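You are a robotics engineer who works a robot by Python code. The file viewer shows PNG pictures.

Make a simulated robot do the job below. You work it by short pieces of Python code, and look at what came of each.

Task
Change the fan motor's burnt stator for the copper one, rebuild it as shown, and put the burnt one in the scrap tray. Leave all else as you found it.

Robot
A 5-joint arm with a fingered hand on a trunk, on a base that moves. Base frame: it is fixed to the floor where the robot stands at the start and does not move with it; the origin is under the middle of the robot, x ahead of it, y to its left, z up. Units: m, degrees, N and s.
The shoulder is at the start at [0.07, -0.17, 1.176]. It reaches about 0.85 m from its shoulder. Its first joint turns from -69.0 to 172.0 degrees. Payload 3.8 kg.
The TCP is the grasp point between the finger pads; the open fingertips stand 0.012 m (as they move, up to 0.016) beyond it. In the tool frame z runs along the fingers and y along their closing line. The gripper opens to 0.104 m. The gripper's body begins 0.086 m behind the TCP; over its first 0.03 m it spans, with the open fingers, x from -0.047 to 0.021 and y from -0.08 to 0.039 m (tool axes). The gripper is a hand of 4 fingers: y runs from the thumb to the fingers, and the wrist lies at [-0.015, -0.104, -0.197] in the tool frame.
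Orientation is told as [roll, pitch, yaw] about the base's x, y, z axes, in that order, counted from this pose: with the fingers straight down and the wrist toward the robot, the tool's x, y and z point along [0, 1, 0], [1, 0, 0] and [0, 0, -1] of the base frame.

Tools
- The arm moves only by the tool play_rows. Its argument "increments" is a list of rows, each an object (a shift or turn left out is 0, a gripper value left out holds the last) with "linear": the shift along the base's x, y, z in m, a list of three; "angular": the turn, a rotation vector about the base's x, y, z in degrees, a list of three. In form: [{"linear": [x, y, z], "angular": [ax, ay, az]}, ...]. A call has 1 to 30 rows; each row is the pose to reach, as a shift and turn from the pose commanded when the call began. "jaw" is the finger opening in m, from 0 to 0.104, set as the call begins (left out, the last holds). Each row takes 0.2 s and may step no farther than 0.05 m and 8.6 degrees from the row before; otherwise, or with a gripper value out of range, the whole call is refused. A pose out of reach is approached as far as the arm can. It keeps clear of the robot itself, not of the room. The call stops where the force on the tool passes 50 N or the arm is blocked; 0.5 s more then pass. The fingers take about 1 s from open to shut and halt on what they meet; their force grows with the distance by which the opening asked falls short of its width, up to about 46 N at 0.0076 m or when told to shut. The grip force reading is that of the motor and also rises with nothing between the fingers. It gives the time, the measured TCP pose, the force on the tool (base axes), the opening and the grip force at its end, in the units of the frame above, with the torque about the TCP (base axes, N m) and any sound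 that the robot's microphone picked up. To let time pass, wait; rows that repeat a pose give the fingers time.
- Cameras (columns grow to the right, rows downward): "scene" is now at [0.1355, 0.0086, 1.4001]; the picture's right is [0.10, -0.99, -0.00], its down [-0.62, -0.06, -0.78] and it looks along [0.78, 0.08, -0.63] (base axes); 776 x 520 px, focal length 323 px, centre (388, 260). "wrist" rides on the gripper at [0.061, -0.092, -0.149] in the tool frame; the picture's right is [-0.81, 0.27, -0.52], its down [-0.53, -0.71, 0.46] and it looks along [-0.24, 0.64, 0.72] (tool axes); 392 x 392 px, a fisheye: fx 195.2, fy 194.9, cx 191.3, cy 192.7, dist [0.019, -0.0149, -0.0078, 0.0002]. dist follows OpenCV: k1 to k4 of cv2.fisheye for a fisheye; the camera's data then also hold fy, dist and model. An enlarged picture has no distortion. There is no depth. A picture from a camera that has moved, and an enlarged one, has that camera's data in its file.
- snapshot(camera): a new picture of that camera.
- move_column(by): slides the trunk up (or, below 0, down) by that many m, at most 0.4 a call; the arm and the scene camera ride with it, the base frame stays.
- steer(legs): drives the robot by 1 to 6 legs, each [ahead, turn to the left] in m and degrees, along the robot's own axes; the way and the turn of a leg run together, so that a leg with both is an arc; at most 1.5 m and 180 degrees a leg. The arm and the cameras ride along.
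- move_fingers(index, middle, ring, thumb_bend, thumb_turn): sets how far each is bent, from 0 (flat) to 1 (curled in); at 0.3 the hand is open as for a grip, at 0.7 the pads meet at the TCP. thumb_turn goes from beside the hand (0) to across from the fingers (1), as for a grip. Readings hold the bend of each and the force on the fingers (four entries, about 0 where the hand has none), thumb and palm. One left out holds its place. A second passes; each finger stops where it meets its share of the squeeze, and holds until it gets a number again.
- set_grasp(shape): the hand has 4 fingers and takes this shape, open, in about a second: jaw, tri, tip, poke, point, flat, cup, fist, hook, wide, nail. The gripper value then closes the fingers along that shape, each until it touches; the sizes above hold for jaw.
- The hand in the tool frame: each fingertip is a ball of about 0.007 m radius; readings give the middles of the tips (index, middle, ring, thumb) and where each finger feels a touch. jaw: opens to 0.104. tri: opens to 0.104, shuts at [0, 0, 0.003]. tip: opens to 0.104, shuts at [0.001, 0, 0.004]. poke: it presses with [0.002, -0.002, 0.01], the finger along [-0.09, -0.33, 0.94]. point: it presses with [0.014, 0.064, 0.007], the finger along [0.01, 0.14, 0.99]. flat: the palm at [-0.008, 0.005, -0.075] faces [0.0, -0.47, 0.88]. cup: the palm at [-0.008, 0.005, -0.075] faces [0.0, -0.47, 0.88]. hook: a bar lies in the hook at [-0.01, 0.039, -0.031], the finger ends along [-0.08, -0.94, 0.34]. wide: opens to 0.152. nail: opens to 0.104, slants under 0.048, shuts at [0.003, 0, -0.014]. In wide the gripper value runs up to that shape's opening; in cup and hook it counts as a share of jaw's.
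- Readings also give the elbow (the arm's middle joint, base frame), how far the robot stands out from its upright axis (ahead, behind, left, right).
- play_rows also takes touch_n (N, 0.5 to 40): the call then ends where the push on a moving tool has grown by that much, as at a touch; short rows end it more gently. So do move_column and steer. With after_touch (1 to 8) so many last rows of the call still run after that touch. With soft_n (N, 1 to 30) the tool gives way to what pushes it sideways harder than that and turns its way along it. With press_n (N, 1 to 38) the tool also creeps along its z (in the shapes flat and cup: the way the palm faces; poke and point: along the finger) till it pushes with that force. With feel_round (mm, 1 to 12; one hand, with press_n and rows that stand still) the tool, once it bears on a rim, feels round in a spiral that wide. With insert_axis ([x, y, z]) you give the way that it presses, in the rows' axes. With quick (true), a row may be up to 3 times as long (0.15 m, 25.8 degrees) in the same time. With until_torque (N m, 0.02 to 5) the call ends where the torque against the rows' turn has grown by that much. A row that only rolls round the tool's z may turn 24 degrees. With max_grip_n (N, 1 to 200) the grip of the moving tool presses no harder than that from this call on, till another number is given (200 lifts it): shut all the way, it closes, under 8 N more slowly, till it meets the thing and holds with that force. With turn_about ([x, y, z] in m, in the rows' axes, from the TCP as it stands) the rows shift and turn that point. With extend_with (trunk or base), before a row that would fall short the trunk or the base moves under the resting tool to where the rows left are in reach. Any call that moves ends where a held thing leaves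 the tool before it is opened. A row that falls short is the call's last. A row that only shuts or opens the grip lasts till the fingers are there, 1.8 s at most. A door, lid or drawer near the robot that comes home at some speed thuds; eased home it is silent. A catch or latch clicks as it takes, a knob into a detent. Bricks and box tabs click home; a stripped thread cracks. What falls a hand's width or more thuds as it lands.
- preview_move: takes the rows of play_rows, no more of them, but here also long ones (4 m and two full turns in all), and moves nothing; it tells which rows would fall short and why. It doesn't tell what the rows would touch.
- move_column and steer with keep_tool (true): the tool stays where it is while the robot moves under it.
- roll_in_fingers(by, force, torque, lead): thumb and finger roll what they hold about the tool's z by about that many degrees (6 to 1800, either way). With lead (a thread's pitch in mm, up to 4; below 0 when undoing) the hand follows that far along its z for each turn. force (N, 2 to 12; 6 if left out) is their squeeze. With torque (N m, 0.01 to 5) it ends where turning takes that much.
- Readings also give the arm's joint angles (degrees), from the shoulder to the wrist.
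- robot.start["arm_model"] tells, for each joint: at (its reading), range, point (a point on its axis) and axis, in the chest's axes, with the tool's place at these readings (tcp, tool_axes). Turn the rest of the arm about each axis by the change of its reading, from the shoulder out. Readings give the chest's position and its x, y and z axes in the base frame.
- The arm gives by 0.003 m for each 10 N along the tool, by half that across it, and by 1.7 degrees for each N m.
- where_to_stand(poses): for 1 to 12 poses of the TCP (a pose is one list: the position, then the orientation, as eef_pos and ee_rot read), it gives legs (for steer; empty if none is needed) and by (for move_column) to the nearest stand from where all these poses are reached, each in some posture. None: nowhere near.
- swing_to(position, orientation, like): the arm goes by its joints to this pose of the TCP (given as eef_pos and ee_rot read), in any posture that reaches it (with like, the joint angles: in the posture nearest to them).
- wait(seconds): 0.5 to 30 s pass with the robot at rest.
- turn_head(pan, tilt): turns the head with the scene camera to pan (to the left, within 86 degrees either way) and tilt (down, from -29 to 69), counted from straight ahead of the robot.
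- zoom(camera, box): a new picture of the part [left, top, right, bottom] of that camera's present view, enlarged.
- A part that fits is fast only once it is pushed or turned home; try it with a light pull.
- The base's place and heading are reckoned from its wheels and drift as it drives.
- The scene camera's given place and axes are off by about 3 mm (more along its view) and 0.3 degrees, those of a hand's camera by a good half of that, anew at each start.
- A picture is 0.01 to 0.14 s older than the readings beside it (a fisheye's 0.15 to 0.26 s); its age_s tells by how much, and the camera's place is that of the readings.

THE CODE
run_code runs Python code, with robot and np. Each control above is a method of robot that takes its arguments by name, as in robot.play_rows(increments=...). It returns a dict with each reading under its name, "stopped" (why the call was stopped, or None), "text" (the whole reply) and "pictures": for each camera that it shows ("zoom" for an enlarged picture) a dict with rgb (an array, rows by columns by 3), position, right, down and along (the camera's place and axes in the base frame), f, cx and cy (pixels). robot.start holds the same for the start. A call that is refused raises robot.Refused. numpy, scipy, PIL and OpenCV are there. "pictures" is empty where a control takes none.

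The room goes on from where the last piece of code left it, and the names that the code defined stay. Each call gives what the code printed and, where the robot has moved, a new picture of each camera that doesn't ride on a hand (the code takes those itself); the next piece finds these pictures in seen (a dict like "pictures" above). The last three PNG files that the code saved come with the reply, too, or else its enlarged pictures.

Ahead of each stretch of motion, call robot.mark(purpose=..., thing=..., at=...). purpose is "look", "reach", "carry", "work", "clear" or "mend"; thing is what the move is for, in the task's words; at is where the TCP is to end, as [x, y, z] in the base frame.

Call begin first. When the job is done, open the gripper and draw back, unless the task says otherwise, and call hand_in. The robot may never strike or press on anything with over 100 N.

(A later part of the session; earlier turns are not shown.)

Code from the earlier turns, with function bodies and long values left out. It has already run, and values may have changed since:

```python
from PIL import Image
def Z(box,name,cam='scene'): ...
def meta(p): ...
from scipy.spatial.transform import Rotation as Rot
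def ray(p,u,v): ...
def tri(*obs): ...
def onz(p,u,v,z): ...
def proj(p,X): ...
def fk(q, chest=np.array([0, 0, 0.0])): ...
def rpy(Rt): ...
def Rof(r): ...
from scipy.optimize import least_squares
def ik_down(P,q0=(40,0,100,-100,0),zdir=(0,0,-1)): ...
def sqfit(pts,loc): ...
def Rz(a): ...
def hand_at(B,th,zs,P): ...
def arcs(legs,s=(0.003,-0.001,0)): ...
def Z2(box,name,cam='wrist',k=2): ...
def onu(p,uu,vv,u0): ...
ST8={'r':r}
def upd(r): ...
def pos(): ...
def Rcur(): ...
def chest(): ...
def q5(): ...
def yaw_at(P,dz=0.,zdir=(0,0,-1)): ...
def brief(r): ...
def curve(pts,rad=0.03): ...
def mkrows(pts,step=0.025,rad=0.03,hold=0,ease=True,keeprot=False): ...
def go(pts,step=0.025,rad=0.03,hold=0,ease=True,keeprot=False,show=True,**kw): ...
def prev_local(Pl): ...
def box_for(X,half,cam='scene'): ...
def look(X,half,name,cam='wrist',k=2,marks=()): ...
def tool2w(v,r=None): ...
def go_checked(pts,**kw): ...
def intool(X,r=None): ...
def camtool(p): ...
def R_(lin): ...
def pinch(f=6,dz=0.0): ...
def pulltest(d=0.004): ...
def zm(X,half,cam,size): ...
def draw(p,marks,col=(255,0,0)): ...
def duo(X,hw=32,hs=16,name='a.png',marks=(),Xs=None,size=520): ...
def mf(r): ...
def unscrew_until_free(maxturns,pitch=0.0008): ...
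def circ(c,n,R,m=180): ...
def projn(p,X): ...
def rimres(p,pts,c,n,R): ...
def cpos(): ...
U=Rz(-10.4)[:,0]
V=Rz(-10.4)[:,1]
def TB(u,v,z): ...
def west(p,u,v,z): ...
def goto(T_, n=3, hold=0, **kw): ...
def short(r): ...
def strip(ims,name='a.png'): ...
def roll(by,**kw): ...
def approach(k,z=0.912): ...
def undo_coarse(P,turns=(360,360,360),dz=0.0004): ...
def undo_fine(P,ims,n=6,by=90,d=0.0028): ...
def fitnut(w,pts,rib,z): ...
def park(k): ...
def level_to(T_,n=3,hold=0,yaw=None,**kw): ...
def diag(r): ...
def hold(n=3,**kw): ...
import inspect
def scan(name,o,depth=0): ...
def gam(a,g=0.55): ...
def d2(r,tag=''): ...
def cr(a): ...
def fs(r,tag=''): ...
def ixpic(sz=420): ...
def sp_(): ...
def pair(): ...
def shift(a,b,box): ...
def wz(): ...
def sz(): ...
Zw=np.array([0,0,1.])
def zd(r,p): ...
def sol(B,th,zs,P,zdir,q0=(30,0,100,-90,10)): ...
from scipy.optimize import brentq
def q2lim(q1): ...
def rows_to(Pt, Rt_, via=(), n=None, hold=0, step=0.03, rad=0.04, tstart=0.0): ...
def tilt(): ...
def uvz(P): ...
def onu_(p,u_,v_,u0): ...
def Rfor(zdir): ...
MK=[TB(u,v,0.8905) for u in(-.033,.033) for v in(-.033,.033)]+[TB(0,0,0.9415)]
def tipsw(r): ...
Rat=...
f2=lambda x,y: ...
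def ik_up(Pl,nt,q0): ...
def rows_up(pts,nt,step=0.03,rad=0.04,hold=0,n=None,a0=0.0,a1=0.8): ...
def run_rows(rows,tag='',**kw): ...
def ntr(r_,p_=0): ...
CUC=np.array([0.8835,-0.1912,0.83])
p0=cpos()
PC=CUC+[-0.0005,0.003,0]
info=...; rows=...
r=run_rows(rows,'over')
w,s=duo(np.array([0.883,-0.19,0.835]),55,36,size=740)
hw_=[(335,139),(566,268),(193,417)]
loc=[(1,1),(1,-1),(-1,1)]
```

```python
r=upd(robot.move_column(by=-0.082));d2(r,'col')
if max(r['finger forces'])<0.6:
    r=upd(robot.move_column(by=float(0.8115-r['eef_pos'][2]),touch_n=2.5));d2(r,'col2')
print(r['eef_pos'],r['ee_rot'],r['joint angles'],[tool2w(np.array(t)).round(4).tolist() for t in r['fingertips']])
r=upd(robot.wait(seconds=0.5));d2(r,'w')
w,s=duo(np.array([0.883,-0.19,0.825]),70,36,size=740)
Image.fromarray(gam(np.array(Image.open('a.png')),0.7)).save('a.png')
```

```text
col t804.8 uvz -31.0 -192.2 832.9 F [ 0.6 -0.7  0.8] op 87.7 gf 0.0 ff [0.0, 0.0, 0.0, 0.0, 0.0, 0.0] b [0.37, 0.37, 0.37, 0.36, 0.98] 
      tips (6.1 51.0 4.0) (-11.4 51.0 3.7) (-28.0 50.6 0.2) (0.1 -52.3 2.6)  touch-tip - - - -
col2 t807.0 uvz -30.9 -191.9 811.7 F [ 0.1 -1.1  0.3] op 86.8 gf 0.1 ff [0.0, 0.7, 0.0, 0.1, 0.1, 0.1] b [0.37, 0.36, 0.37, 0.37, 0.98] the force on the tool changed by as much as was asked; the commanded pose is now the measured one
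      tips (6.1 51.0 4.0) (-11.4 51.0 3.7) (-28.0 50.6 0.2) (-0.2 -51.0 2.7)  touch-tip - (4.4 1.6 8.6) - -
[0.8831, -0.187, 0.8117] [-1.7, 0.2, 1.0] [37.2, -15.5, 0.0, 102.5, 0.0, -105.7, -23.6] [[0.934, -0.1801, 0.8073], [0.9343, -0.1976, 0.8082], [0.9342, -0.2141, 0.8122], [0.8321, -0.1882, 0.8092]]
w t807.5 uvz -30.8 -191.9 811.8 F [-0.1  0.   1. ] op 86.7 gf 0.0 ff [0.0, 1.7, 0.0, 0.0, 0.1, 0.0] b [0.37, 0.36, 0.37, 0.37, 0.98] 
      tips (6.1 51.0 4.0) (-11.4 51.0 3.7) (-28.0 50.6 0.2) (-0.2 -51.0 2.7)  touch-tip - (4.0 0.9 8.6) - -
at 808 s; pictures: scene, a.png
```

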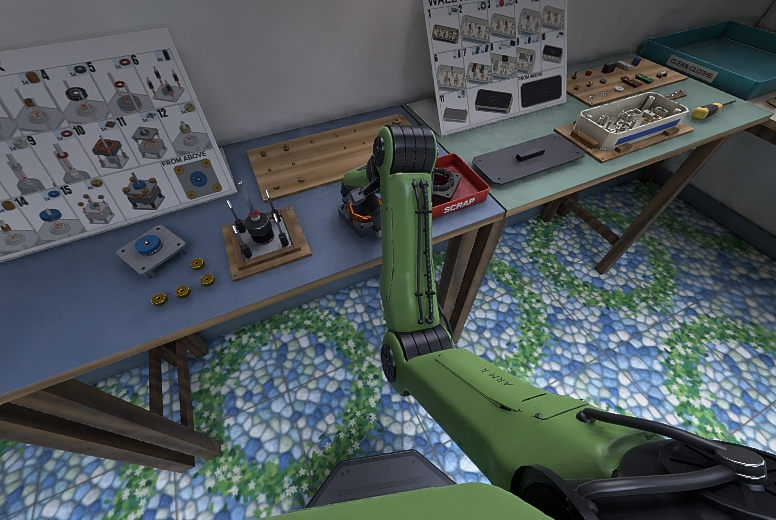

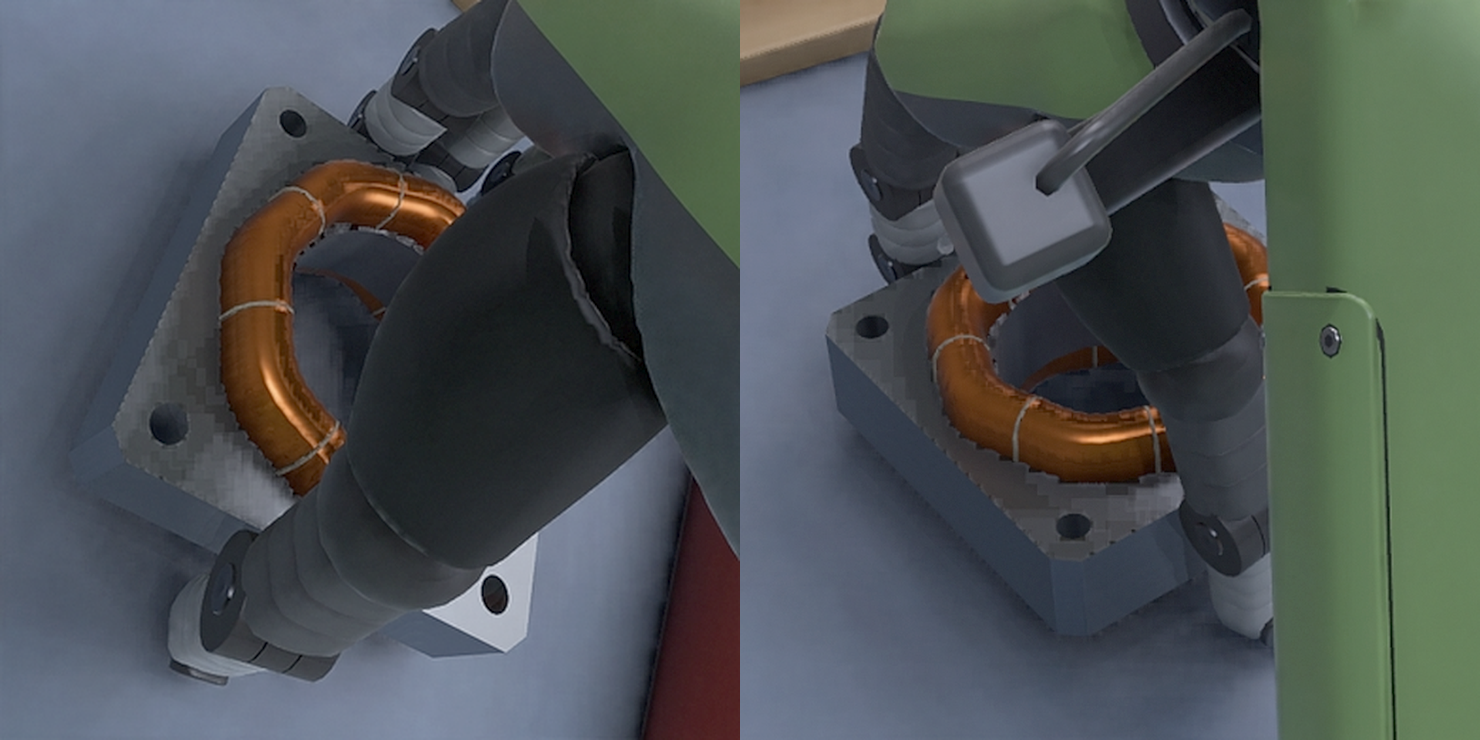

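```python
r=upd(robot.play_rows(increments=[R_([0,0,0.0022])]*2));d2(r,'ease')
p0=cpos();H=0.028
robot.mark(purpose='carry',thing='copper stator',at=[float(p0[0]),float(p0[1]),float(p0[2]+H)])
c,Rch=chest();Rc=Rcur()
Ra,_=Rat(p0,Rc[:,2]);Rb,qb=Rat(p0+[0,0,H],Rc[:,2]);rv=Rot.from_matrix(Rb@Ra.T).as_rotvec(degrees=True);print(p0,rv,qb)
rows=[R_([0,0,0])]+[{'linear':[0,0,H*t],'angular':[float(x) for x in rv*t]} for t in (0.17,0.45,0.75,0.94,1,1)]
r=run_rows(rows,'lift',jaw=0.0,max_grip_n=22);print(r['force'],r['wrist_torque'],r['ee_rot'],r['eef_pos'])
w,s=duo(np.array([0.883,-0.19,0.853]),70,36,size=740)
Image.fromarray(gam(np.array(Image.open('a.png')),0.7)).save('a.png')
```

```text
ease t808.2 uvz -29.9 -194.1 813.2 F [-0.8  0.9  0. ] op 86.8 gf 0.1 ff [0.0, 0.0, 0.0, 0.1, 0.2, 0.1] b [0.37, 0.37, 0.37, 0.37, 0.98] 
      tips (6.1 51.0 4.0) (-11.4 51.0 3.7) (-28.0 50.6 0.2) (-0.2 -51.0 2.7)  touch-tip - - - -
[ 0.8838 -0.1902  0.8136] [0.0002 0.0013 0.045 ] [  41.0396  -15.4397  103.0595 -110.0427  -22.4614]
lift t810.8 uvz -29.9 -193.3 841.2 F [ 0.6  0.4 -7.6] op 77.3 gf 22.2 ff [11.2, 6.2, 4.2, 0.0, 21.5, 0.0] b [0.41, 0.4, 0.41, 0.41, 0.99] 
      tips (6.3 44.7 4.5) (-10.6 45.9 4.0) (-28.0 46.0 -0.2) (-0.3 -45.9 2.9)  touch-tip (0.1 -4.4 -0.3) (-0.9 -5.3 -0.1) (0.2 -4.9 0.7) (0.4 5.1 -1.6)
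[0.6, 0.4, -7.6] [0.03, -0.03, 0.0] [-1.5, 0.2, 1.0] [0.8839, -0.1886, 0.8412]
at 811 s; pictures: scene, a.png
```

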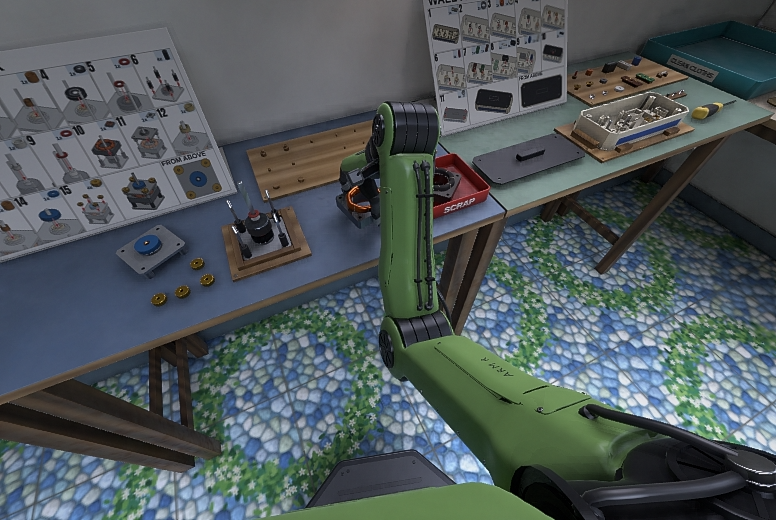

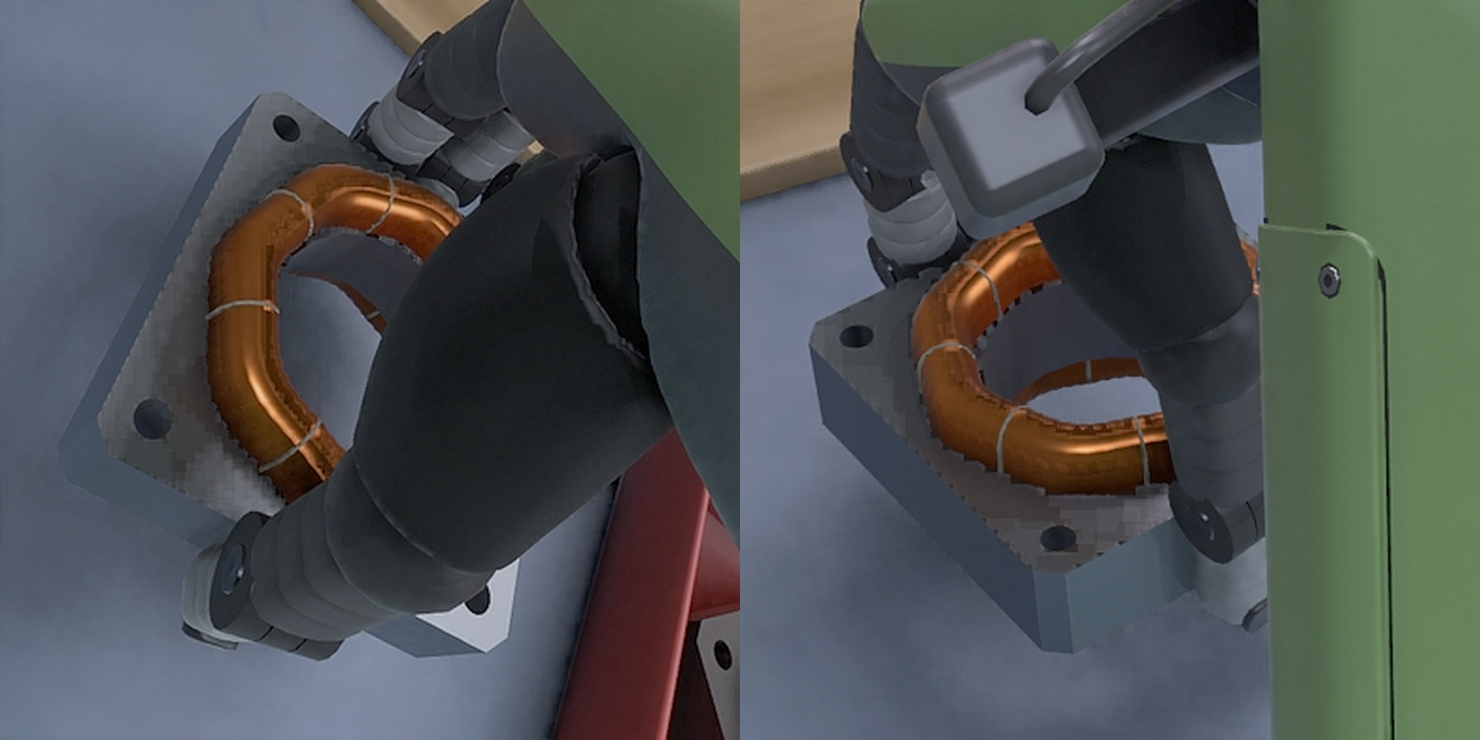

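```python
def wzoom(box,size=None):
    p=dict(robot.zoom(camera='wrist',box=box)['pictures']['zoom'])
    if size:
        im=Image.fromarray(p['rgb']);k=size/im.width;p['rgb']=np.array(im.resize((size,int(round(im.height*k))),Image.LANCZOS));p['f']*=k;p['cx']=(p['cx']+.5)*k-.5;p['cy']=(p['cy']+.5)*k-.5
    return p
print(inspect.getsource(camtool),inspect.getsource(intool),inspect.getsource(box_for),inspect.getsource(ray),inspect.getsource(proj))
WCH,SCH=w,s
est=[onz(w,*p_,0.861) for p_ in ((286,127),(152,418),(478,598))]
HZ=[zm(e_,18,'wrist',500) for e_ in est]
Image.fromarray(gam(np.hstack([h_['rgb'] for h_ in HZ]),0.6)).save('a.png')
```

```text
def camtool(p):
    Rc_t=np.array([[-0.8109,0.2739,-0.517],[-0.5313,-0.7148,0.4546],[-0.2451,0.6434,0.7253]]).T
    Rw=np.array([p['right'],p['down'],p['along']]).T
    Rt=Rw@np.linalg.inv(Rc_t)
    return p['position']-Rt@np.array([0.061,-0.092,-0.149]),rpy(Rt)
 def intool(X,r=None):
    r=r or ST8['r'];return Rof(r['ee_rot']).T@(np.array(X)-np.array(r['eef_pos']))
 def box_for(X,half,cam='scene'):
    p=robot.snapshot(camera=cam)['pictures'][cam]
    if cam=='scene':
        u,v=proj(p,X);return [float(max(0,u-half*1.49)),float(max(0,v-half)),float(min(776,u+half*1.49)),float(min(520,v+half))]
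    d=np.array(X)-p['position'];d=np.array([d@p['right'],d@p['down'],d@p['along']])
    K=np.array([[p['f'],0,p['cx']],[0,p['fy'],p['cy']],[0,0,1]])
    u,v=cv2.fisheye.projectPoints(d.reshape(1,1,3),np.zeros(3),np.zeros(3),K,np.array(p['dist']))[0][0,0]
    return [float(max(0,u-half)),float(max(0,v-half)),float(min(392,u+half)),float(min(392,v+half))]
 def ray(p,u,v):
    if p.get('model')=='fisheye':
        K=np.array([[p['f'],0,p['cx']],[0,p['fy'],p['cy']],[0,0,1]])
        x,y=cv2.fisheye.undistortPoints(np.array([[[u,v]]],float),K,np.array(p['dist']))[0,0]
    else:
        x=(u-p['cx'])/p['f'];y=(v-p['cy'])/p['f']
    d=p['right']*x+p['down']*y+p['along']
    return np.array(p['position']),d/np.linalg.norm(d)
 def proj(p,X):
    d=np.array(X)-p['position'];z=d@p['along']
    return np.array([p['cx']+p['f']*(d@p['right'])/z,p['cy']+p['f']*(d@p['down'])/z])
at 811 s; pictures: a.png
```

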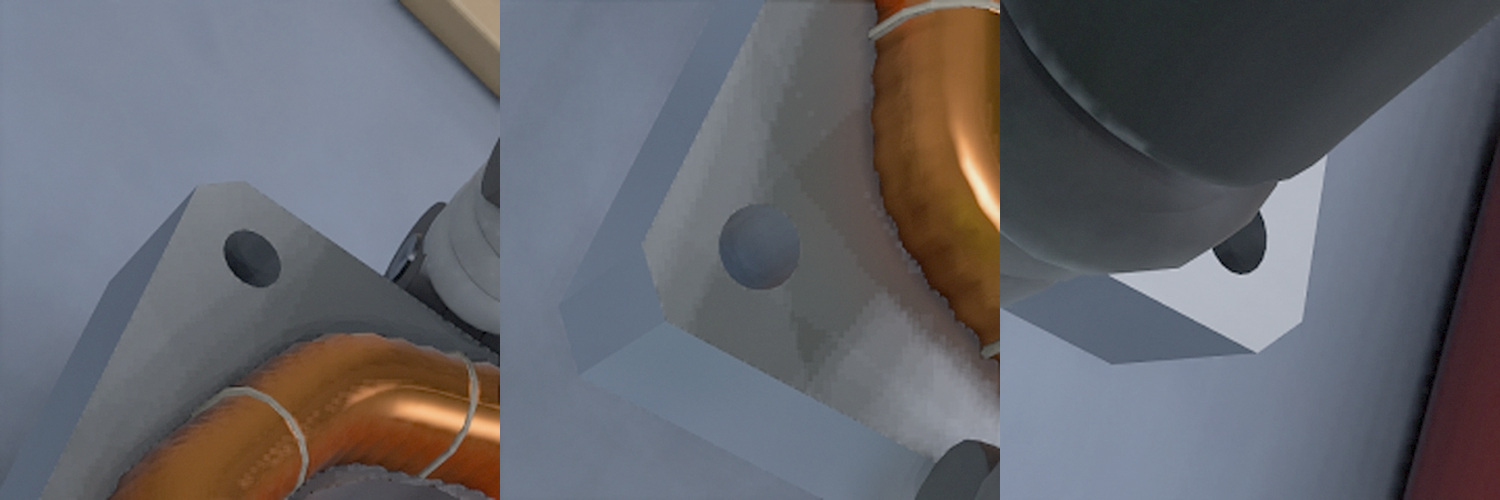

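```python
def model(g):
    a,c_,t=g;h=0.033
    return {'hFL':(h,h,0),'hNL':(-h,h,0),'hNR':(-h,-h,0),'hFR':(h,-h,0),'FLl':(a-c_,a,0),'FLf':(a,a-c_,0),'FLlb':(a-c_,a,-t),'NLl':(-a+c_,a,0),'NLn':(-a,a-c_,0),'NLlb':(-a+c_,a,-t),'NLnb':(-a,a-c_,-t),'NRn':(-a,-a+c_,0),'NRr':(-a+c_,-a,0),'NRnb':(-a,-a+c_,-t)}
OBS=[(0,'hFL',252,258),(0,'FLl',197,186),(0,'FLf',246,181),(0,'FLlb',107,287),(1,'hNL',260,247),(1,'NLl',143,243),(1,'NLn',166,322),(1,'NLlb',58,307),(1,'NLnb',80,378),(2,'hNR',239,238),(2,'NRn',257,353),(2,'NRr',302,321),(2,'NRnb',113,364)]
def fitpose(HZ,OBS,x0,g=None):
    def f(x):
        m=model(x[6:9] if g is None else g);R=Rot.from_euler('xyz',x[3:6],degrees=True).as_matrix()
        return np.concatenate([proj(HZ[i],x[:3]+R@np.array(m[k]))-[u_,v_] for i,k,u_,v_ in OBS])
    s_=least_squares(f,np.r_[x0,[0.041,0.0045,0.02]] if g is None else x0,x_scale=[.001]*3+[1]*3+([.001]*3 if g is None else []))
    return s_.x,np.abs(s_.fun).max()
x,e=fitpose(HZ,OBS,[0.883,-0.19,0.861,0,0,2.7]);print(x,e)
GEO=x[6:9]
tp_,te_=camtool(HZ[0]);Rt_=Rof(te_);print(tp_,te_)
CT=Rt_.T@(x[:3]-tp_);RT=Rt_.T@Rot.from_euler('xyz',x[3:6],degrees=True).as_matrix()
print('top centre in tool',CT,'up in tool',RT[:,2],'hand up',Rcur().T@Zw)
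```

```text
[ 0.8789 -0.1896  0.8598 -0.4012 -0.0327  1.3497  0.0408  0.0041  0.0202] 2.4678290829241405
[ 0.8837 -0.1884  0.8432] [-1.5159  0.2764  1.1379]
top centre in tool [-0.0016 -0.005  -0.0165] up in tool [-0.0195 -0.0054 -0.9998] hand up [-0.0262 -0.0035 -0.9997]
at 811 s; pictures: none, as the robot has not moved
```

```python
NTC=RT[:,2].copy();CTW=CT+np.array([-0.0005,0.0025,0])
DYAW=x[5]-te_[2]
# choose the trunk height for which the stator's yaw equals the motor's at heading 19.4
def solup(B_,th,zs,P,nt):
    q,err=ik_up(Rz(-th)@(np.array(P)-[B_[0],B_[1],zs]),nt,[20,18,115,-100,30]);Rw=Rz(th)@fk(q)[1];Rs=Rw@RT
    return q,err,np.degrees(np.arctan2(Rs[1,0],Rs[0,0])),Rw
Bn=np.array([0.379,0.109])
for zs in (1.27,1.29,1.31,1.33):
    q,err,yw,Rw=solup(Bn,19.4,zs,[0.951,0.0,0.968],NTC);print(zs,q.round(0),round(err,2),round(yw,1))
```

```text
1.27 [  19.   20.  120. -108.   31.] 0.0 -13.3
1.29 [  16.   20.  119. -104.   31.] 0.0 -12.5
1.31 [  14.   20.  117. -100.   31.] 0.0 -11.6
1.33 [ 12.  19. 116. -96.  31.] 0.0 -10.6
at 811 s; pictures: none, as the robot has not moved
```

```python
THP=18.0
zs=brentq(lambda z:solup(Bn,THP,z,[0.951,0.0,0.968],NTC)[2]+10.5,1.2,1.4);print(zs)
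robot.mark(purpose='carry',thing='copper stator',at=[0.951,0.0,0.852])
r=upd(robot.move_column(by=float(zs-ST8['r']['chest position'][2])));d2(r,'col')
if r['opening']>0.07 and not r['stopped']:
    r=upd(robot.steer(legs=[[0,float(THP-r['robot x, y, heading'][2]+0.2)]]));d2(r,'turn');print(r['robot x, y, heading'],r['eef_pos'],r['chest position'])
Rw=solup(np.array(r['chest position'][:2]),r['robot x, y, heading'][2],r['chest position'][2],[0.951,0.0,0.968],NTC)[3]
PM=TB(0,0,0)-Rw@CTW;PM[2]=0.970;print(PM)
rows,info=rows_up([[PM[0],PM[1],1.0],PM],NTC,step=0.024,rad=0.028,hold=2);print(info[0],info[len(info)//2],info[-1])
if r['opening']>0.07:
    r=run_rows(rows,'over');print(r['ee_rot'],r['eef_pos'])
MK=[TB(u,v,0.8905) for u in(-.033,.033) for v in(-.033,.033)]+[TB(0,0,0.9415)]
w,s=duo(np.array([0.948,-0.002,0.93]),80,48,size=740,marks=MK)
Image.fromarray(gam(np.array(Image.open('a.png')),0.7)).save('a.png')
```

```text
Traceback (most recent call last):
  File "code163", line 2, in <module>
    zs=brentq(lambda z:solup(Bn,THP,z,[0.951,0.0,0.968],NTC)[2]+10.5,1.2,1.4);print(zs)
ValueError: f(a) and f(b) must have different signs
at 811 s; pictures: none, as the robot has not moved
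```

```python
for th in (17,18,18.5,19,19.4):
    print(th,[(zs,round(solup(Bn,th,zs,[0.951,0.0,0.968],NTC)[2],1),round(solup(Bn,th,zs,[0.951,0.0,0.968],NTC)[1],2)) for zs in (1.2,1.24,1.26,1.28,1.30,1.32,1.4)])
```

```text
17 [(1.2, np.float64(-8.1), np.float64(0.74)), (1.24, np.float64(-10.3), np.float64(0.0)), (1.26, np.float64(-9.8), np.float64(0.0)), (1.28, np.float64(-9.2), np.float64(0.0)), (1.3, np.float64(-8.5), np.float64(0.0)), (1.32, np.float64(-7.7), np.float64(0.0)), (1.4, np.float64(-4.2), np.float64(0.0))]
18 [(1.2, np.float64(-9.1), np.float64(0.86)), (1.24, np.float64(-11.9), np.float64(0.0)), (1.26, np.float64(-11.3), np.float64(0.0)), (1.28, np.float64(-10.7), np.float64(0.0)), (1.3, np.float64(-9.9), np.float64(0.0)), (1.32, np.float64(-9.1), np.float64(0.0)), (1.4, np.float64(-5.2), np.float64(0.0))]
18.5 [(1.2, np.float64(-9.6), np.float64(0.91)), (1.24, np.float64(-12.7), np.float64(0.0)), (1.26, np.float64(-12.2), np.float64(0.0)), (1.28, np.float64(-11.5), np.float64(0.0)), (1.3, np.float64(-10.7), np.float64(0.0)), (1.32, np.float64(-9.8), np.float64(0.0)), (1.4, np.float64(-5.7), np.float64(0.0))]
19 [(1.2, np.float64(-10.1), np.float64(0.97)), (1.24, np.float64(-13.6), np.float64(0.0)), (1.26, np.float64(-13.0), np.float64(0.0)), (1.28, np.float64(-12.3), np.float64(0.0)), (1.3, np.float64(-11.4), np.float64(0.0)), (1.32, np.float64(-10.5), np.float64(0.0)), (1.4, np.float64(-6.2), np.float64(0.0))]
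19.4 [(1.2, np.float64(-10.5), np.float64(1.02)), (1.24, np.float64(-14.3), np.float64(0.0)), (1.26, np.float64(-13.7), np.float64(0.0)), (1.28, np.float64(-12.9), np.float64(0.0)), (1.3, np.float64(-12.0), np.float64(0.0)), (1.32, np.float64(-11.1), np.float64(0.0)), (1.4, np.float64(-6.7), np.float64(0.0))]
at 811 s; pictures: none, as the robot has not moved
```

```python
zs=1.285
robot.mark(purpose='carry',thing='copper stator',at=[0.951,0.0,0.852])
r=upd(robot.move_column(by=float(zs-ST8['r']['chest position'][2])));d2(r,'col')
assert r['opening']>0.07 and not r['stopped']
r=upd(robot.steer(legs=[[0,float(THP-r['robot x, y, heading'][2])]]));d2(r,'turn');print(r['robot x, y, heading'],r['eef_pos'],r['chest position'])
assert r['opening']>0.07 and not r['stopped']
q,err,yw,Rw=solup(np.array(r['chest position'][:2]),r['robot x, y, heading'][2],r['chest position'][2],[0.951,0.0,0.968],NTC);print('stator yaw',yw)
PM=TB(0,0,0)-Rw@CTW;PM[2]=0.970;print(PM)
rows,info=rows_up([[PM[0],PM[1],1.0],PM],NTC,step=0.024,rad=0.028,hold=2);print(info[0],info[len(info)//2],info[-1])
r=run_rows(rows,'over');print(r['ee_rot'],r['eef_pos'])
MK=[TB(u,v,0.8905) for u in(-.033,.033) for v in(-.033,.033)]+[TB(0,0,0.9415)]
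w,s=duo(np.array([0.948,-0.002,0.93]),80,48,size=740,marks=MK)
Image.fromarray(gam(np.array(Image.open('a.png')),0.7)).save('a.png')
```

```text
col t814.1 uvz -29.9 -193.6 1070.1 F [-0.2  0.  -7.3] op 78.9 gf 21.9 ff [11.1, 5.8, 3.8, 0.0, 20.7, 0.1] b [0.41, 0.4, 0.41, 0.41, 0.99] 
      tips (6.3 44.7 4.5) (-10.6 45.9 4.0) (-28.0 46.0 -0.2) (-0.3 -45.9 2.9)  touch-tip (0.1 -3.8 -0.3) (-0.8 -5.8 0.1) (0.0 -4.7 0.2) (0.5 4.9 -2.3)
turn t816.8 uvz -48.6 258.3 1070.6 F [ 0.5  0.2 -6.7] op 78.9 gf 22.1 ff [11.2, 5.8, 3.4, 0.0, 20.5, 0.0] b [0.41, 0.4, 0.41, 0.4, 0.98] 
      tips (6.3 44.7 4.5) (-11.1 45.4 4.2) (-28.4 45.8 1.3) (1.2 -46.5 1.5)  touch-tip (-0.5 -3.2 -0.8) (-0.2 -4.3 -0.4) (0.0 -5.1 -0.2) (0.7 5.0 -0.4)
[0.3795, 0.1108, 17.7] [0.947, 0.259, 1.0706] [0.3802, 0.1094, 1.2856]
stator yaw -10.108781367228131
[ 0.9508 -0.0026  0.97  ]
([0.947, 0.25, 1.069], [40.0, -15.0, 104.0, -110.0, -21.0], 0.0, 44.7) ([0.949, 0.105, 1.029], [29.0, 3.0, 119.0, -111.0, 2.0], 0.0, 14.3) ([0.951, -0.003, 0.97], [18.0, 18.0, 119.0, -105.0, 28.0], 0.0, -11.2)
over t821.3 uvz 3.1 1.6 972.8 F [ 0.2  0.  -7.4] op 77.1 gf 22.0 ff [11.3, 5.9, 3.4, 0.0, 20.6, 0.0] b [0.41, 0.4, 0.41, 0.42, 0.99] 
      tips (6.3 44.7 4.5) (-9.9 44.6 4.8) (-28.1 45.4 0.4) (-0.2 -46.2 3.1)  touch-tip (-0.2 -3.7 -0.3) (-0.4 -3.6 -0.8) (-0.5 -4.0 0.7) (0.3 5.4 -0.2)
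[-1.3, 0.4, -11.2] [0.9515, -0.0028, 0.9728]
at 821 s; pictures: scene, a.png
```

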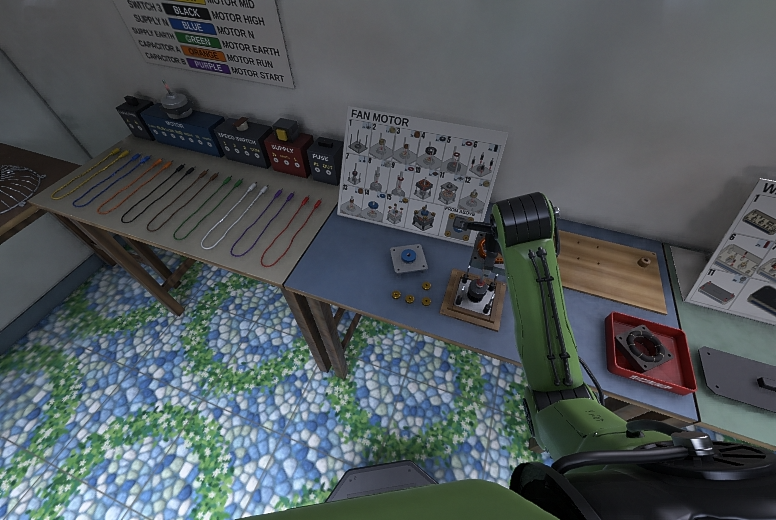

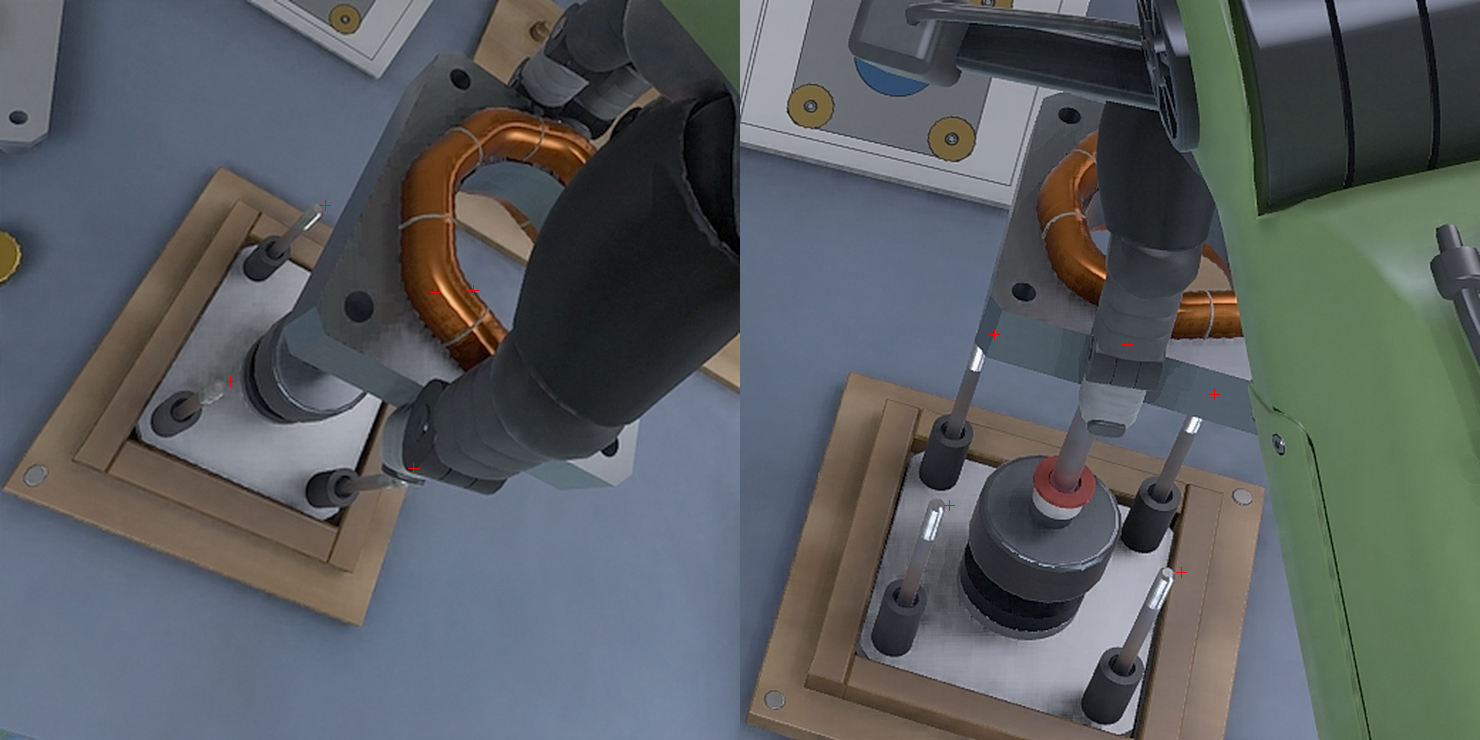

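```python
def stator_now(p,raw=True):
    tp_,te_=camtool(p);R_=Rof(te_);return tp_+R_@CT,R_@RT
def holes(p):
    c_,R_s=stator_now(p);return {k:c_+R_s@np.array(v) for k,v in {'FL':(.033,.033,0),'NL':(-.033,.033,0),'NR':(-.033,-.033,0),'FR':(.033,-.033,0)}.items()}
H_=holes(w)
for k,v in H_.items(): print(k,uvz(v).round(1),proj(w,v).round(0))
zt=H_['NL'][2]
print('scene holes',uvz(onz(s,1069,115,zt)).round(1),uvz(onz(s,1023,291,zt)).round(1))
print('scene bolts',uvz(onz(s,935,504,0.8905)).round(1),uvz(onz(s,1168,573,0.8905)).round(1))
print('wrist bolts raw',uvz(onz(w,318,208,0.8905)).round(1),uvz(onz(w,220,385,0.8905)).round(1))
print('wrist spacer tops',[uvz(onz(w,*p_,0.838)).round(1) for p_ in ((269,255),(183,408),(338,486))])
print('scene spacer tops',[uvz(onz(s,*p_,0.838)).round(1) for p_ in ((952,432),(905,598),(1122,665),(1160,494))])
```

```text
FL [ 32.3  31.9 989.4] [460.  78.]
NL [-33.7  32.3 989.6] [355. 305.]
NR [-34.2 -33.7 989.9] [609. 443.]
FR [ 31.8 -34.1 989.6] [650. 207.]
scene holes [ 32.2  32.6 989.6] [-32.8  32.9 989.6]
scene bolts [-34.2  36.9 890.5] [-34.5 -29.7 890.5]
wrist bolts raw [ 30.6  34.7 890.5] [-35.3  35.1 890.5]
wrist spacer tops [array([ 28. ,  36.1, 838. ]), array([-35.5,  35.7, 838. ]), array([-37.8, -28.8, 838. ])]
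scene spacer tops [array([ 32.5,  35.7, 838. ]), array([-33.5,  36.5, 838. ]), array([-34.2, -29.4, 838. ]), array([ 31.4, -30.5, 838. ])]
at 821 s; pictures: none, as the robot has not moved
```

```python
def nudge(du,dv,dz=0,n=2,hold=1,nt=None,**kw):
    # small shift from the commanded pose, with the turn that the arm needs for it
    p0=cpos();d=du*U+dv*V+np.array([0,0,dz]);c,Rch=chest();n0=Rcur().T@Zw;n1=n0 if nt is None else nt
    qa,_=ik_up(Rch.T@(p0-c),n0,q5());qb,_=ik_up(Rch.T@(p0+d-c),n1,qa)
    rv=Rot.from_matrix(Rch@fk(qb)[1]@(Rch@fk(qa)[1]).T).as_rotvec(degrees=True)
    rows=[{'linear':[float(x) for x in d*t],'angular':[float(x) for x in rv*t]} for t in np.arange(1,n+1)/n]
    return upd(robot.play_rows(increments=rows+[rows[-1]]*hold,**kw))
r=nudge(-0.001,0.0035,0.008);d2(r,'nudge')
r=upd(robot.move_column(by=float(0.903-r['eef_pos'][2])));d2(r,'col');print(r['ee_rot'])
r=upd(robot.wait(seconds=0.5));d2(r,'w')
w,s=duo(np.array([0.945,0.0,0.895]),80,34,size=760)
Image.fromarray(gam(np.array(Image.open('a.png')),0.7)).save('a.png')
```

```text
nudge t822.4 uvz 1.9 6.8 979.9 F [ 0.3 -0.4 -6.6] op 77.1 gf 21.8 ff [11.4, 5.9, 3.4, 0.0, 20.7, 0.0] b [0.41, 0.4, 0.41, 0.42, 0.99] 
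      tips (6.3 44.7 4.5) (-9.9 44.6 4.8) (-28.1 45.4 0.4) (-0.2 -46.2 3.1)  touch-tip (-0.5 -3.7 -0.7) (-0.9 -4.0 -1.5) (0.1 -4.6 -0.3) (0.5 4.8 -0.2)
col t823.8 uvz 2.1 6.1 903.6 F [-0.4 -0.4 -7.5] op 77.2 gf 21.6 ff [11.3, 6.0, 3.2, 0.0, 20.7, 0.0] b [0.41, 0.4, 0.41, 0.42, 0.99] 
      tips (6.3 44.7 4.5) (-11.2 44.3 3.9) (-26.2 45.9 0.5) (-0.2 -46.2 3.1)  touch-tip (-0.3 -3.6 -0.1) (0.3 -3.0 0.1) (-0.5 -5.2 -0.8) (-0.1 5.2 0.4)
[-1.1, 0.3, -10.4]
w t824.4 uvz 1.3 6.7 903.5 F [ 0.2 -0.2 -7.2] op 77.2 gf 21.9 ff [11.3, 6.0, 3.2, 0.1, 20.8, 0.0] b [0.41, 0.4, 0.41, 0.42, 0.99] 
      tips (6.3 44.7 4.5) (-11.2 44.3 3.9) (-26.2 45.9 0.5) (-0.2 -46.2 3.1)  touch-tip (0.0 -3.8 -0.2) (0.1 -2.7 0.5) (-0.2 -5.3 -0.3) (0.5 5.4 -0.3)
at 824 s; pictures: scene, a.png
```

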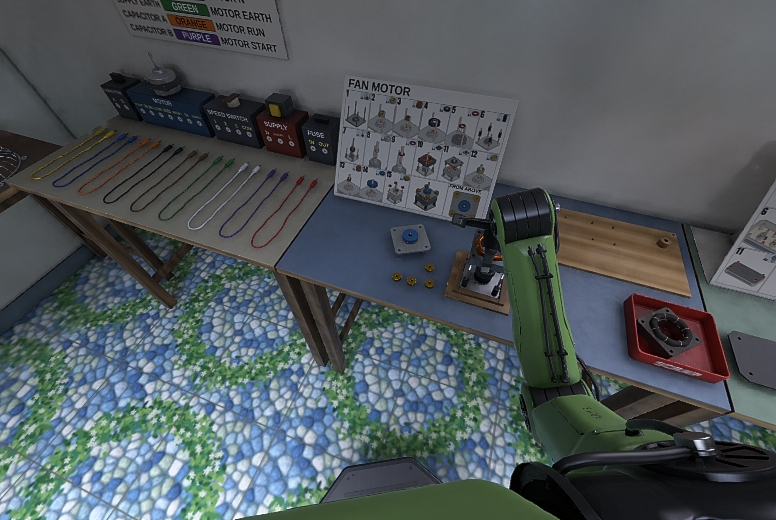

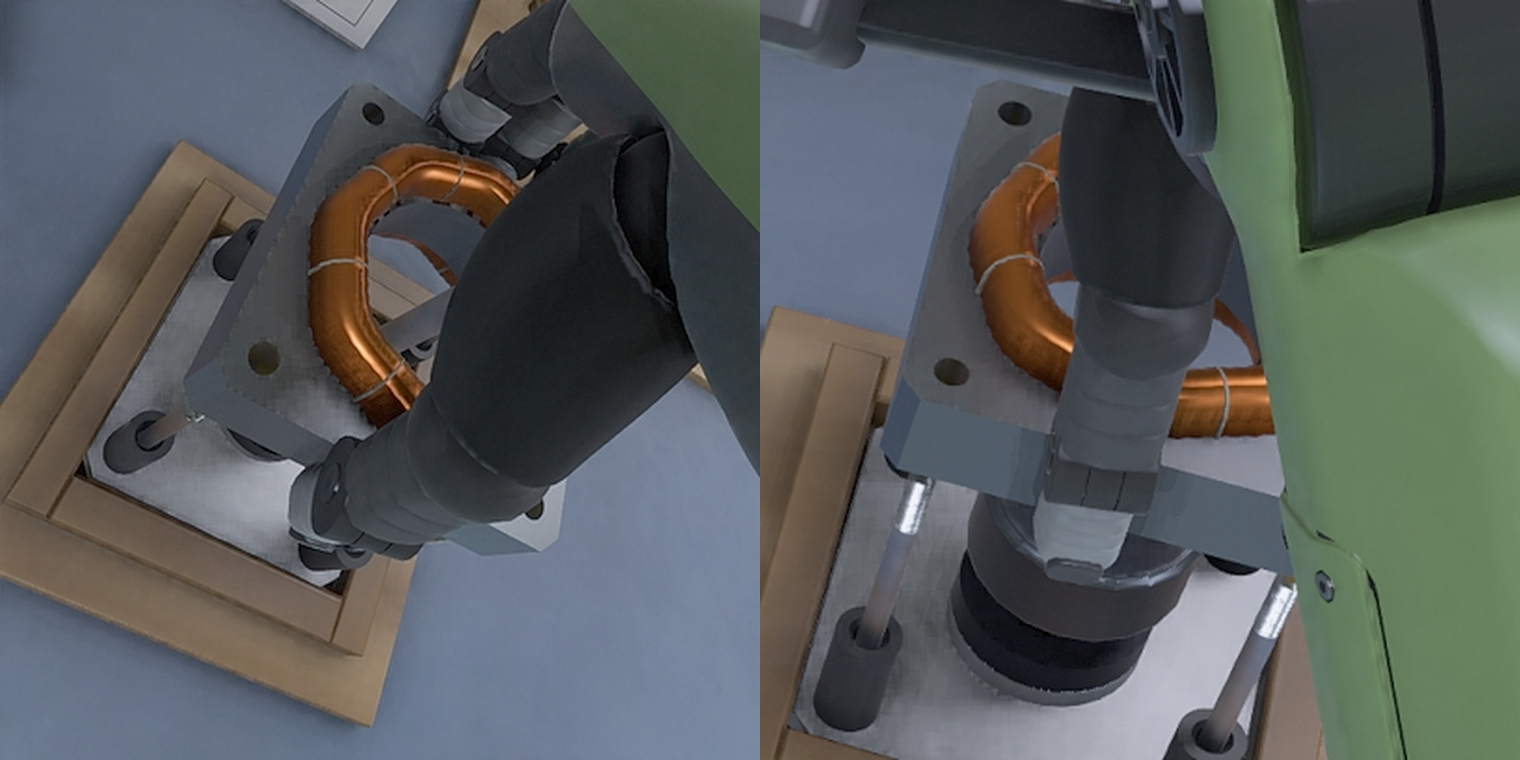

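```python
Z1=zm(TB(-0.033,0.036,0.88),17,'scene',760);Z2=zm(TB(-0.033,-0.030,0.87),17,'scene',760)
Image.fromarray(gam(np.hstack([Z1['rgb'],Z2['rgb']]),0.7)).save('a.png')
Z3=zm(TB(-0.035,0.035,0.885),24,'wrist',760);Z4=zm(TB(-0.035,-0.030,0.88),32,'wrist',760)
Image.fromarray(gam(np.hstack([Z3['rgb'],Z4['rgb']]),0.6)).save('b.png')
```

```text
at 824 s; pictures: a.png, b.png
```

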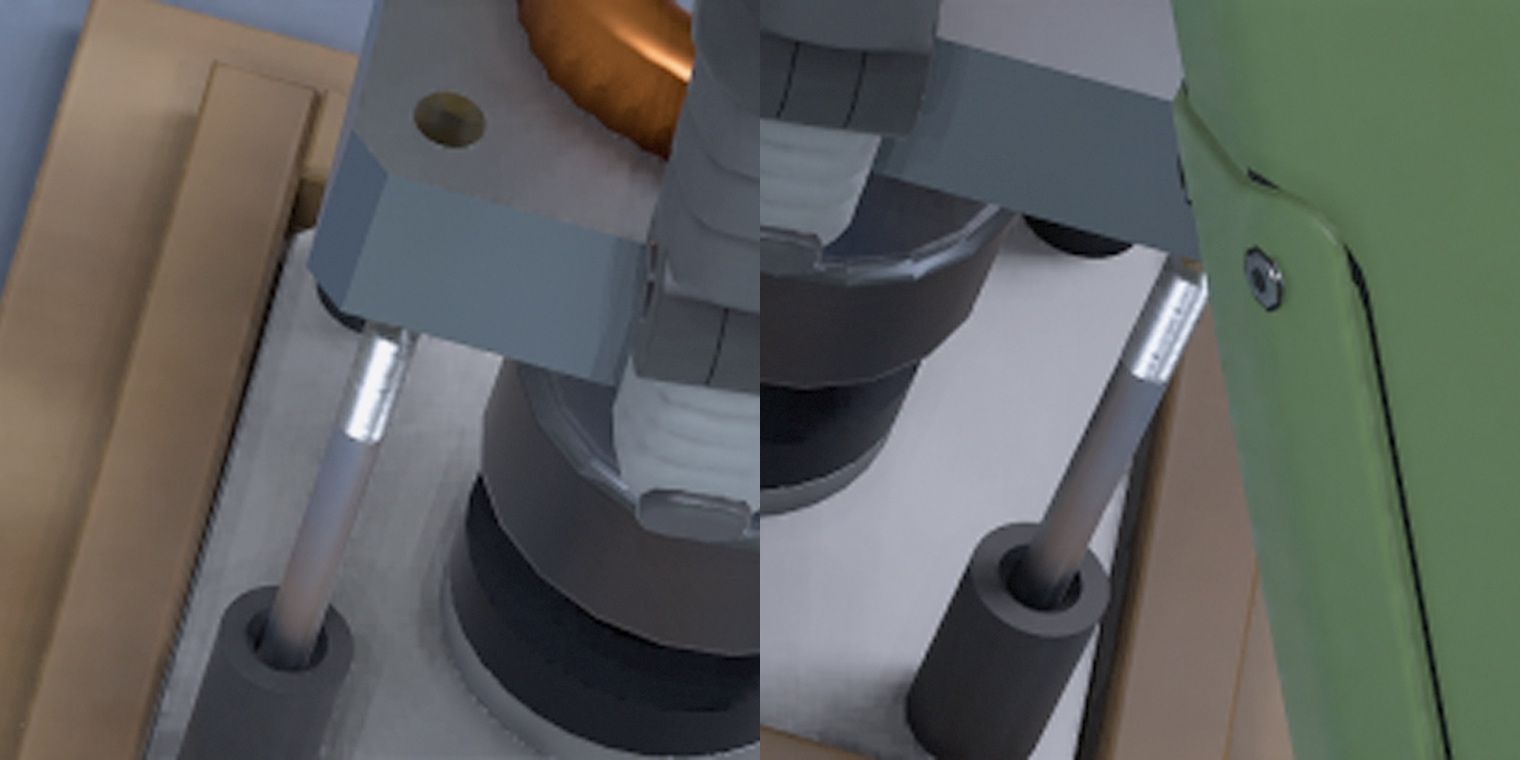

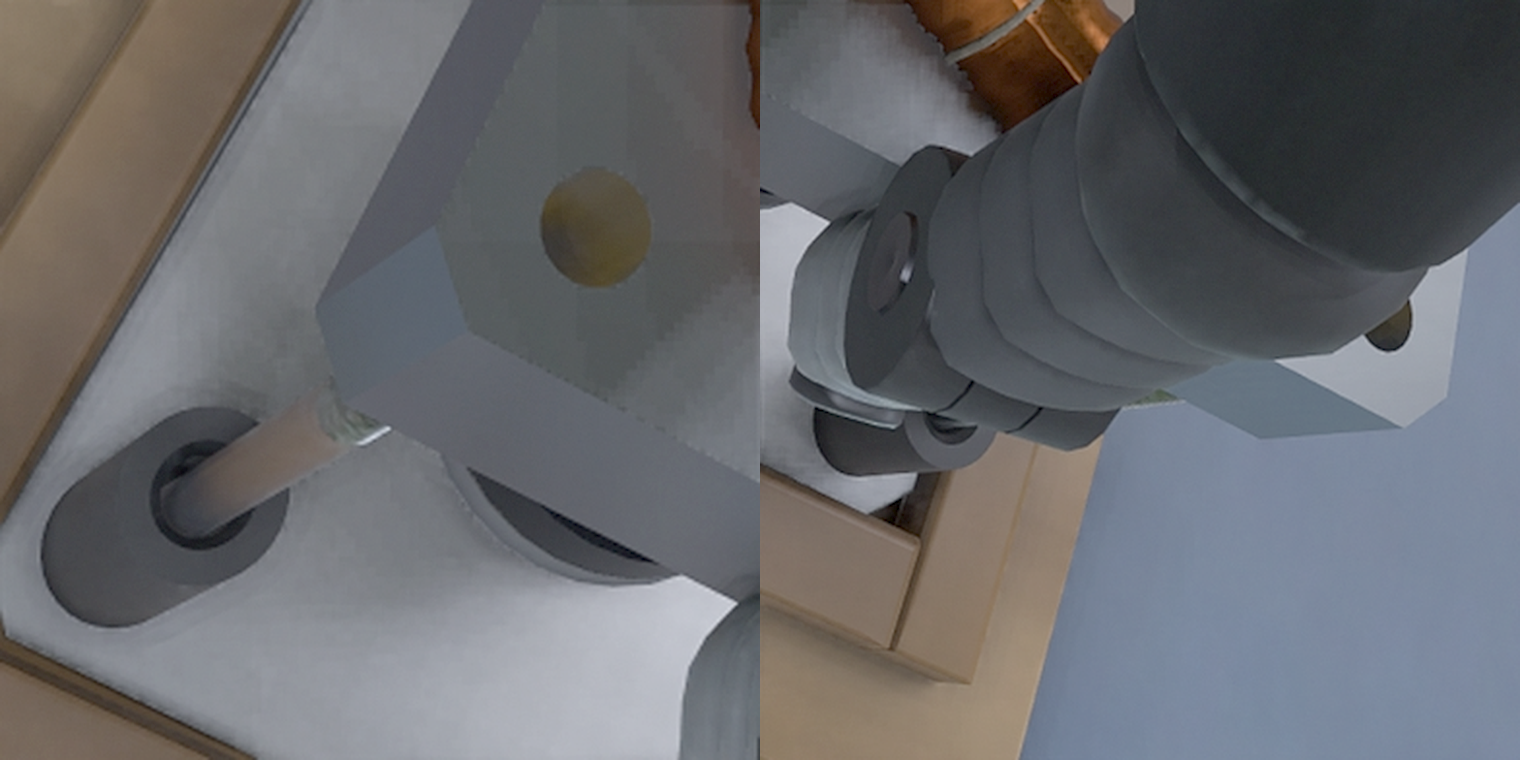

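```python
def az(p,u_,v_):
    o,d=ray(p,u_,v_);return np.degrees(np.arctan2(d@V,d@U))
for nm_,p_,bolt,hole,zh in (('scene NL',Z1,[(300,610),(361,432),(394,330)],(450,119),0.92),('wrist NL',Z3,[(197,503),(355,411)],(596,227),0.92)):
    ab=[az(p_,*b) for b in bolt];ah=az(p_,*hole);Hh=onz(p_,*hole,zh);rng=np.linalg.norm((Hh-p_['position'])[:2])
    print(nm_,np.round(ab,2),round(ah,2),'range',round(rng,3),'bolt left of hole by mm',np.round(np.radians(np.array(ab)-ah)*rng*1e3,2))
H_=holes(Z3);zt=H_['NL'][2]
print('model holes',{k:uvz(v).round(1).tolist() for k,v in H_.items()},proj(Z3,H_['NL']).round(0),proj(Z4,H_['NR']).round(0))
print('scene hole',uvz(onz(Z1,450,119,zt)).round(1),'FL',uvz(onz(s,1015,113,zt)).round(1),'scene tips',uvz(onz(Z1,396,322,0.8905)).round(1),uvz(onz(Z2,428,266,0.8905)).round(1))
print('scene thread start',uvz(onz(Z1,361,428,0.874)).round(1),uvz(onz(Z2,388,365,0.874)).round(1),'spacer',uvz(onz(Z1,288,637,0.838)).round(1),uvz(onz(Z2,281,578,0.838)).round(1))
print('wrist thread start',uvz(onz(Z3,352,412,0.874)).round(1),'spacer',uvz(onz(Z3,207,495,0.838)).round(1),uvz(onz(Z4,190,425,0.838)).round(1))
print('scene front edge', [uvz(onz(p_,*q_,zt)).round(1) for p_,q_ in ((Z1,(387,174)),(Z1,(640,243)),(Z2,(180,39)),(Z2,(410,101)))])
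```

```text
scene NL [-2.95 -2.96 -2.95] -2.79 range 0.43 bolt left of hole by mm [-1.21 -1.31 -1.2 ]
wrist NL [-32.61 -32.94] -31.47 range 0.063 bolt left of hole by mm [-1.25 -1.6 ]
model holes {'FL': [29.7, 37.0, 920.4], 'NL': [-36.3, 36.6, 920.5], 'NR': [-35.9, -29.4, 920.4], 'FR': [30.1, -29.0, 920.3]} [585. 222.] [626. 314.]
scene hole [-35.   37.3 920.5] FL [ 30.3  38.1 920.5] scene tips [-34.3  36.1 890.5] [-35.6 -29.  890.5]
scene thread start [-34.1  36.1 874. ] [-34.6 -29.8 874. ] spacer [-32.9  36.2 838. ] [-34.3 -29.6 838. ]
wrist thread start [-36.5  34.3 874. ] spacer [-36.1  34.6 838. ] [-39.3 -32.2 838. ]
scene front edge [array([-43. ,  41.3, 920.5]), array([-43.1,  19.2, 920.5]), array([-43.1,  -0.6, 920.5]), array([-43.1, -20.2, 920.5])]
at 824 s; pictures: none, as the robot has not moved
```

```python
n0=Rcur().T@Zw;n1=Rot.from_rotvec(np.radians([0,-0.5,0])).apply(n0);print(n0,n1)
if n1[0]<n0[0]: n1=Rot.from_rotvec(np.radians([0,0.5,0])).apply(n0)
r=nudge(-0.0004,-0.0017,0.0,nt=n1);d2(r,'nudge');print(r['ee_rot'])
r=upd(robot.move_column(by=-0.006));d2(r,'col');print(r['ee_rot'])
r=upd(robot.wait(seconds=0.5));d2(r,'w')
Z1=zm(TB(-0.033,0.036,0.885),17,'scene',600);Z2=zm(TB(-0.033,-0.030,0.875),17,'scene',600);Z3=zm(TB(-0.035,0.035,0.885),24,'wrist',600)
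Image.fromarray(gam(np.hstack([Z1['rgb'],Z2['rgb'],Z3['rgb']]),0.65)).save('a.png')
```

```text
[-0.0175 -0.007  -0.9998] [-0.0087 -0.007  -0.9999]
nudge t825.2 uvz 0.4 6.1 902.9 F [ 0.1 -0.1 -7.4] op 77.2 gf 22.1 ff [11.3, 6.1, 3.2, 0.0, 20.8, 0.1] b [0.41, 0.4, 0.41, 0.42, 0.99] 
      tips (6.3 44.7 4.5) (-11.2 44.3 3.9) (-26.2 45.9 0.5) (-0.2 -46.2 3.1)  touch-tip (-0.3 -3.4 -0.3) (0.3 -3.5 -0.1) (-0.8 -5.5 -1.2) (0.2 5.4 0.2)
[-0.7, 0.6, -11.5]
col t826.0 uvz 0.4 5.8 897.4 F [-0.3 -0.3 -7.9] op 77.2 gf 22.1 ff [11.3, 6.1, 3.2, 0.0, 20.7, 0.0] b [0.41, 0.4, 0.41, 0.42, 0.99] 
      tips (6.3 44.7 4.5) (-11.2 44.3 3.9) (-26.2 45.9 0.5) (-0.2 -46.2 3.1)  touch-tip (0.3 -3.3 -0.1) (-0.3 -3.4 0.1) (-1.1 -4.9 -0.8) (0.3 4.7 0.3)
[-0.7, 0.6, -11.5]
w t826.5 uvz 0.2 5.8 897.2 F [-0.4  0.1 -7.8] op 77.2 gf 22.4 ff [11.4, 6.1, 3.1, 0.1, 20.7, 0.0] b [0.41, 0.4, 0.41, 0.42, 0.99] 
      tips (6.3 44.7 4.5) (-11.2 44.3 3.9) (-26.2 45.9 0.5) (-0.2 -46.2 3.1)  touch-tip (-0.3 -3.7 -0.2) (0.9 -2.8 -0.1) (-0.3 -4.5 -0.4) (-0.5 5.1 0.6)
at 826 s; pictures: scene, a.png
```

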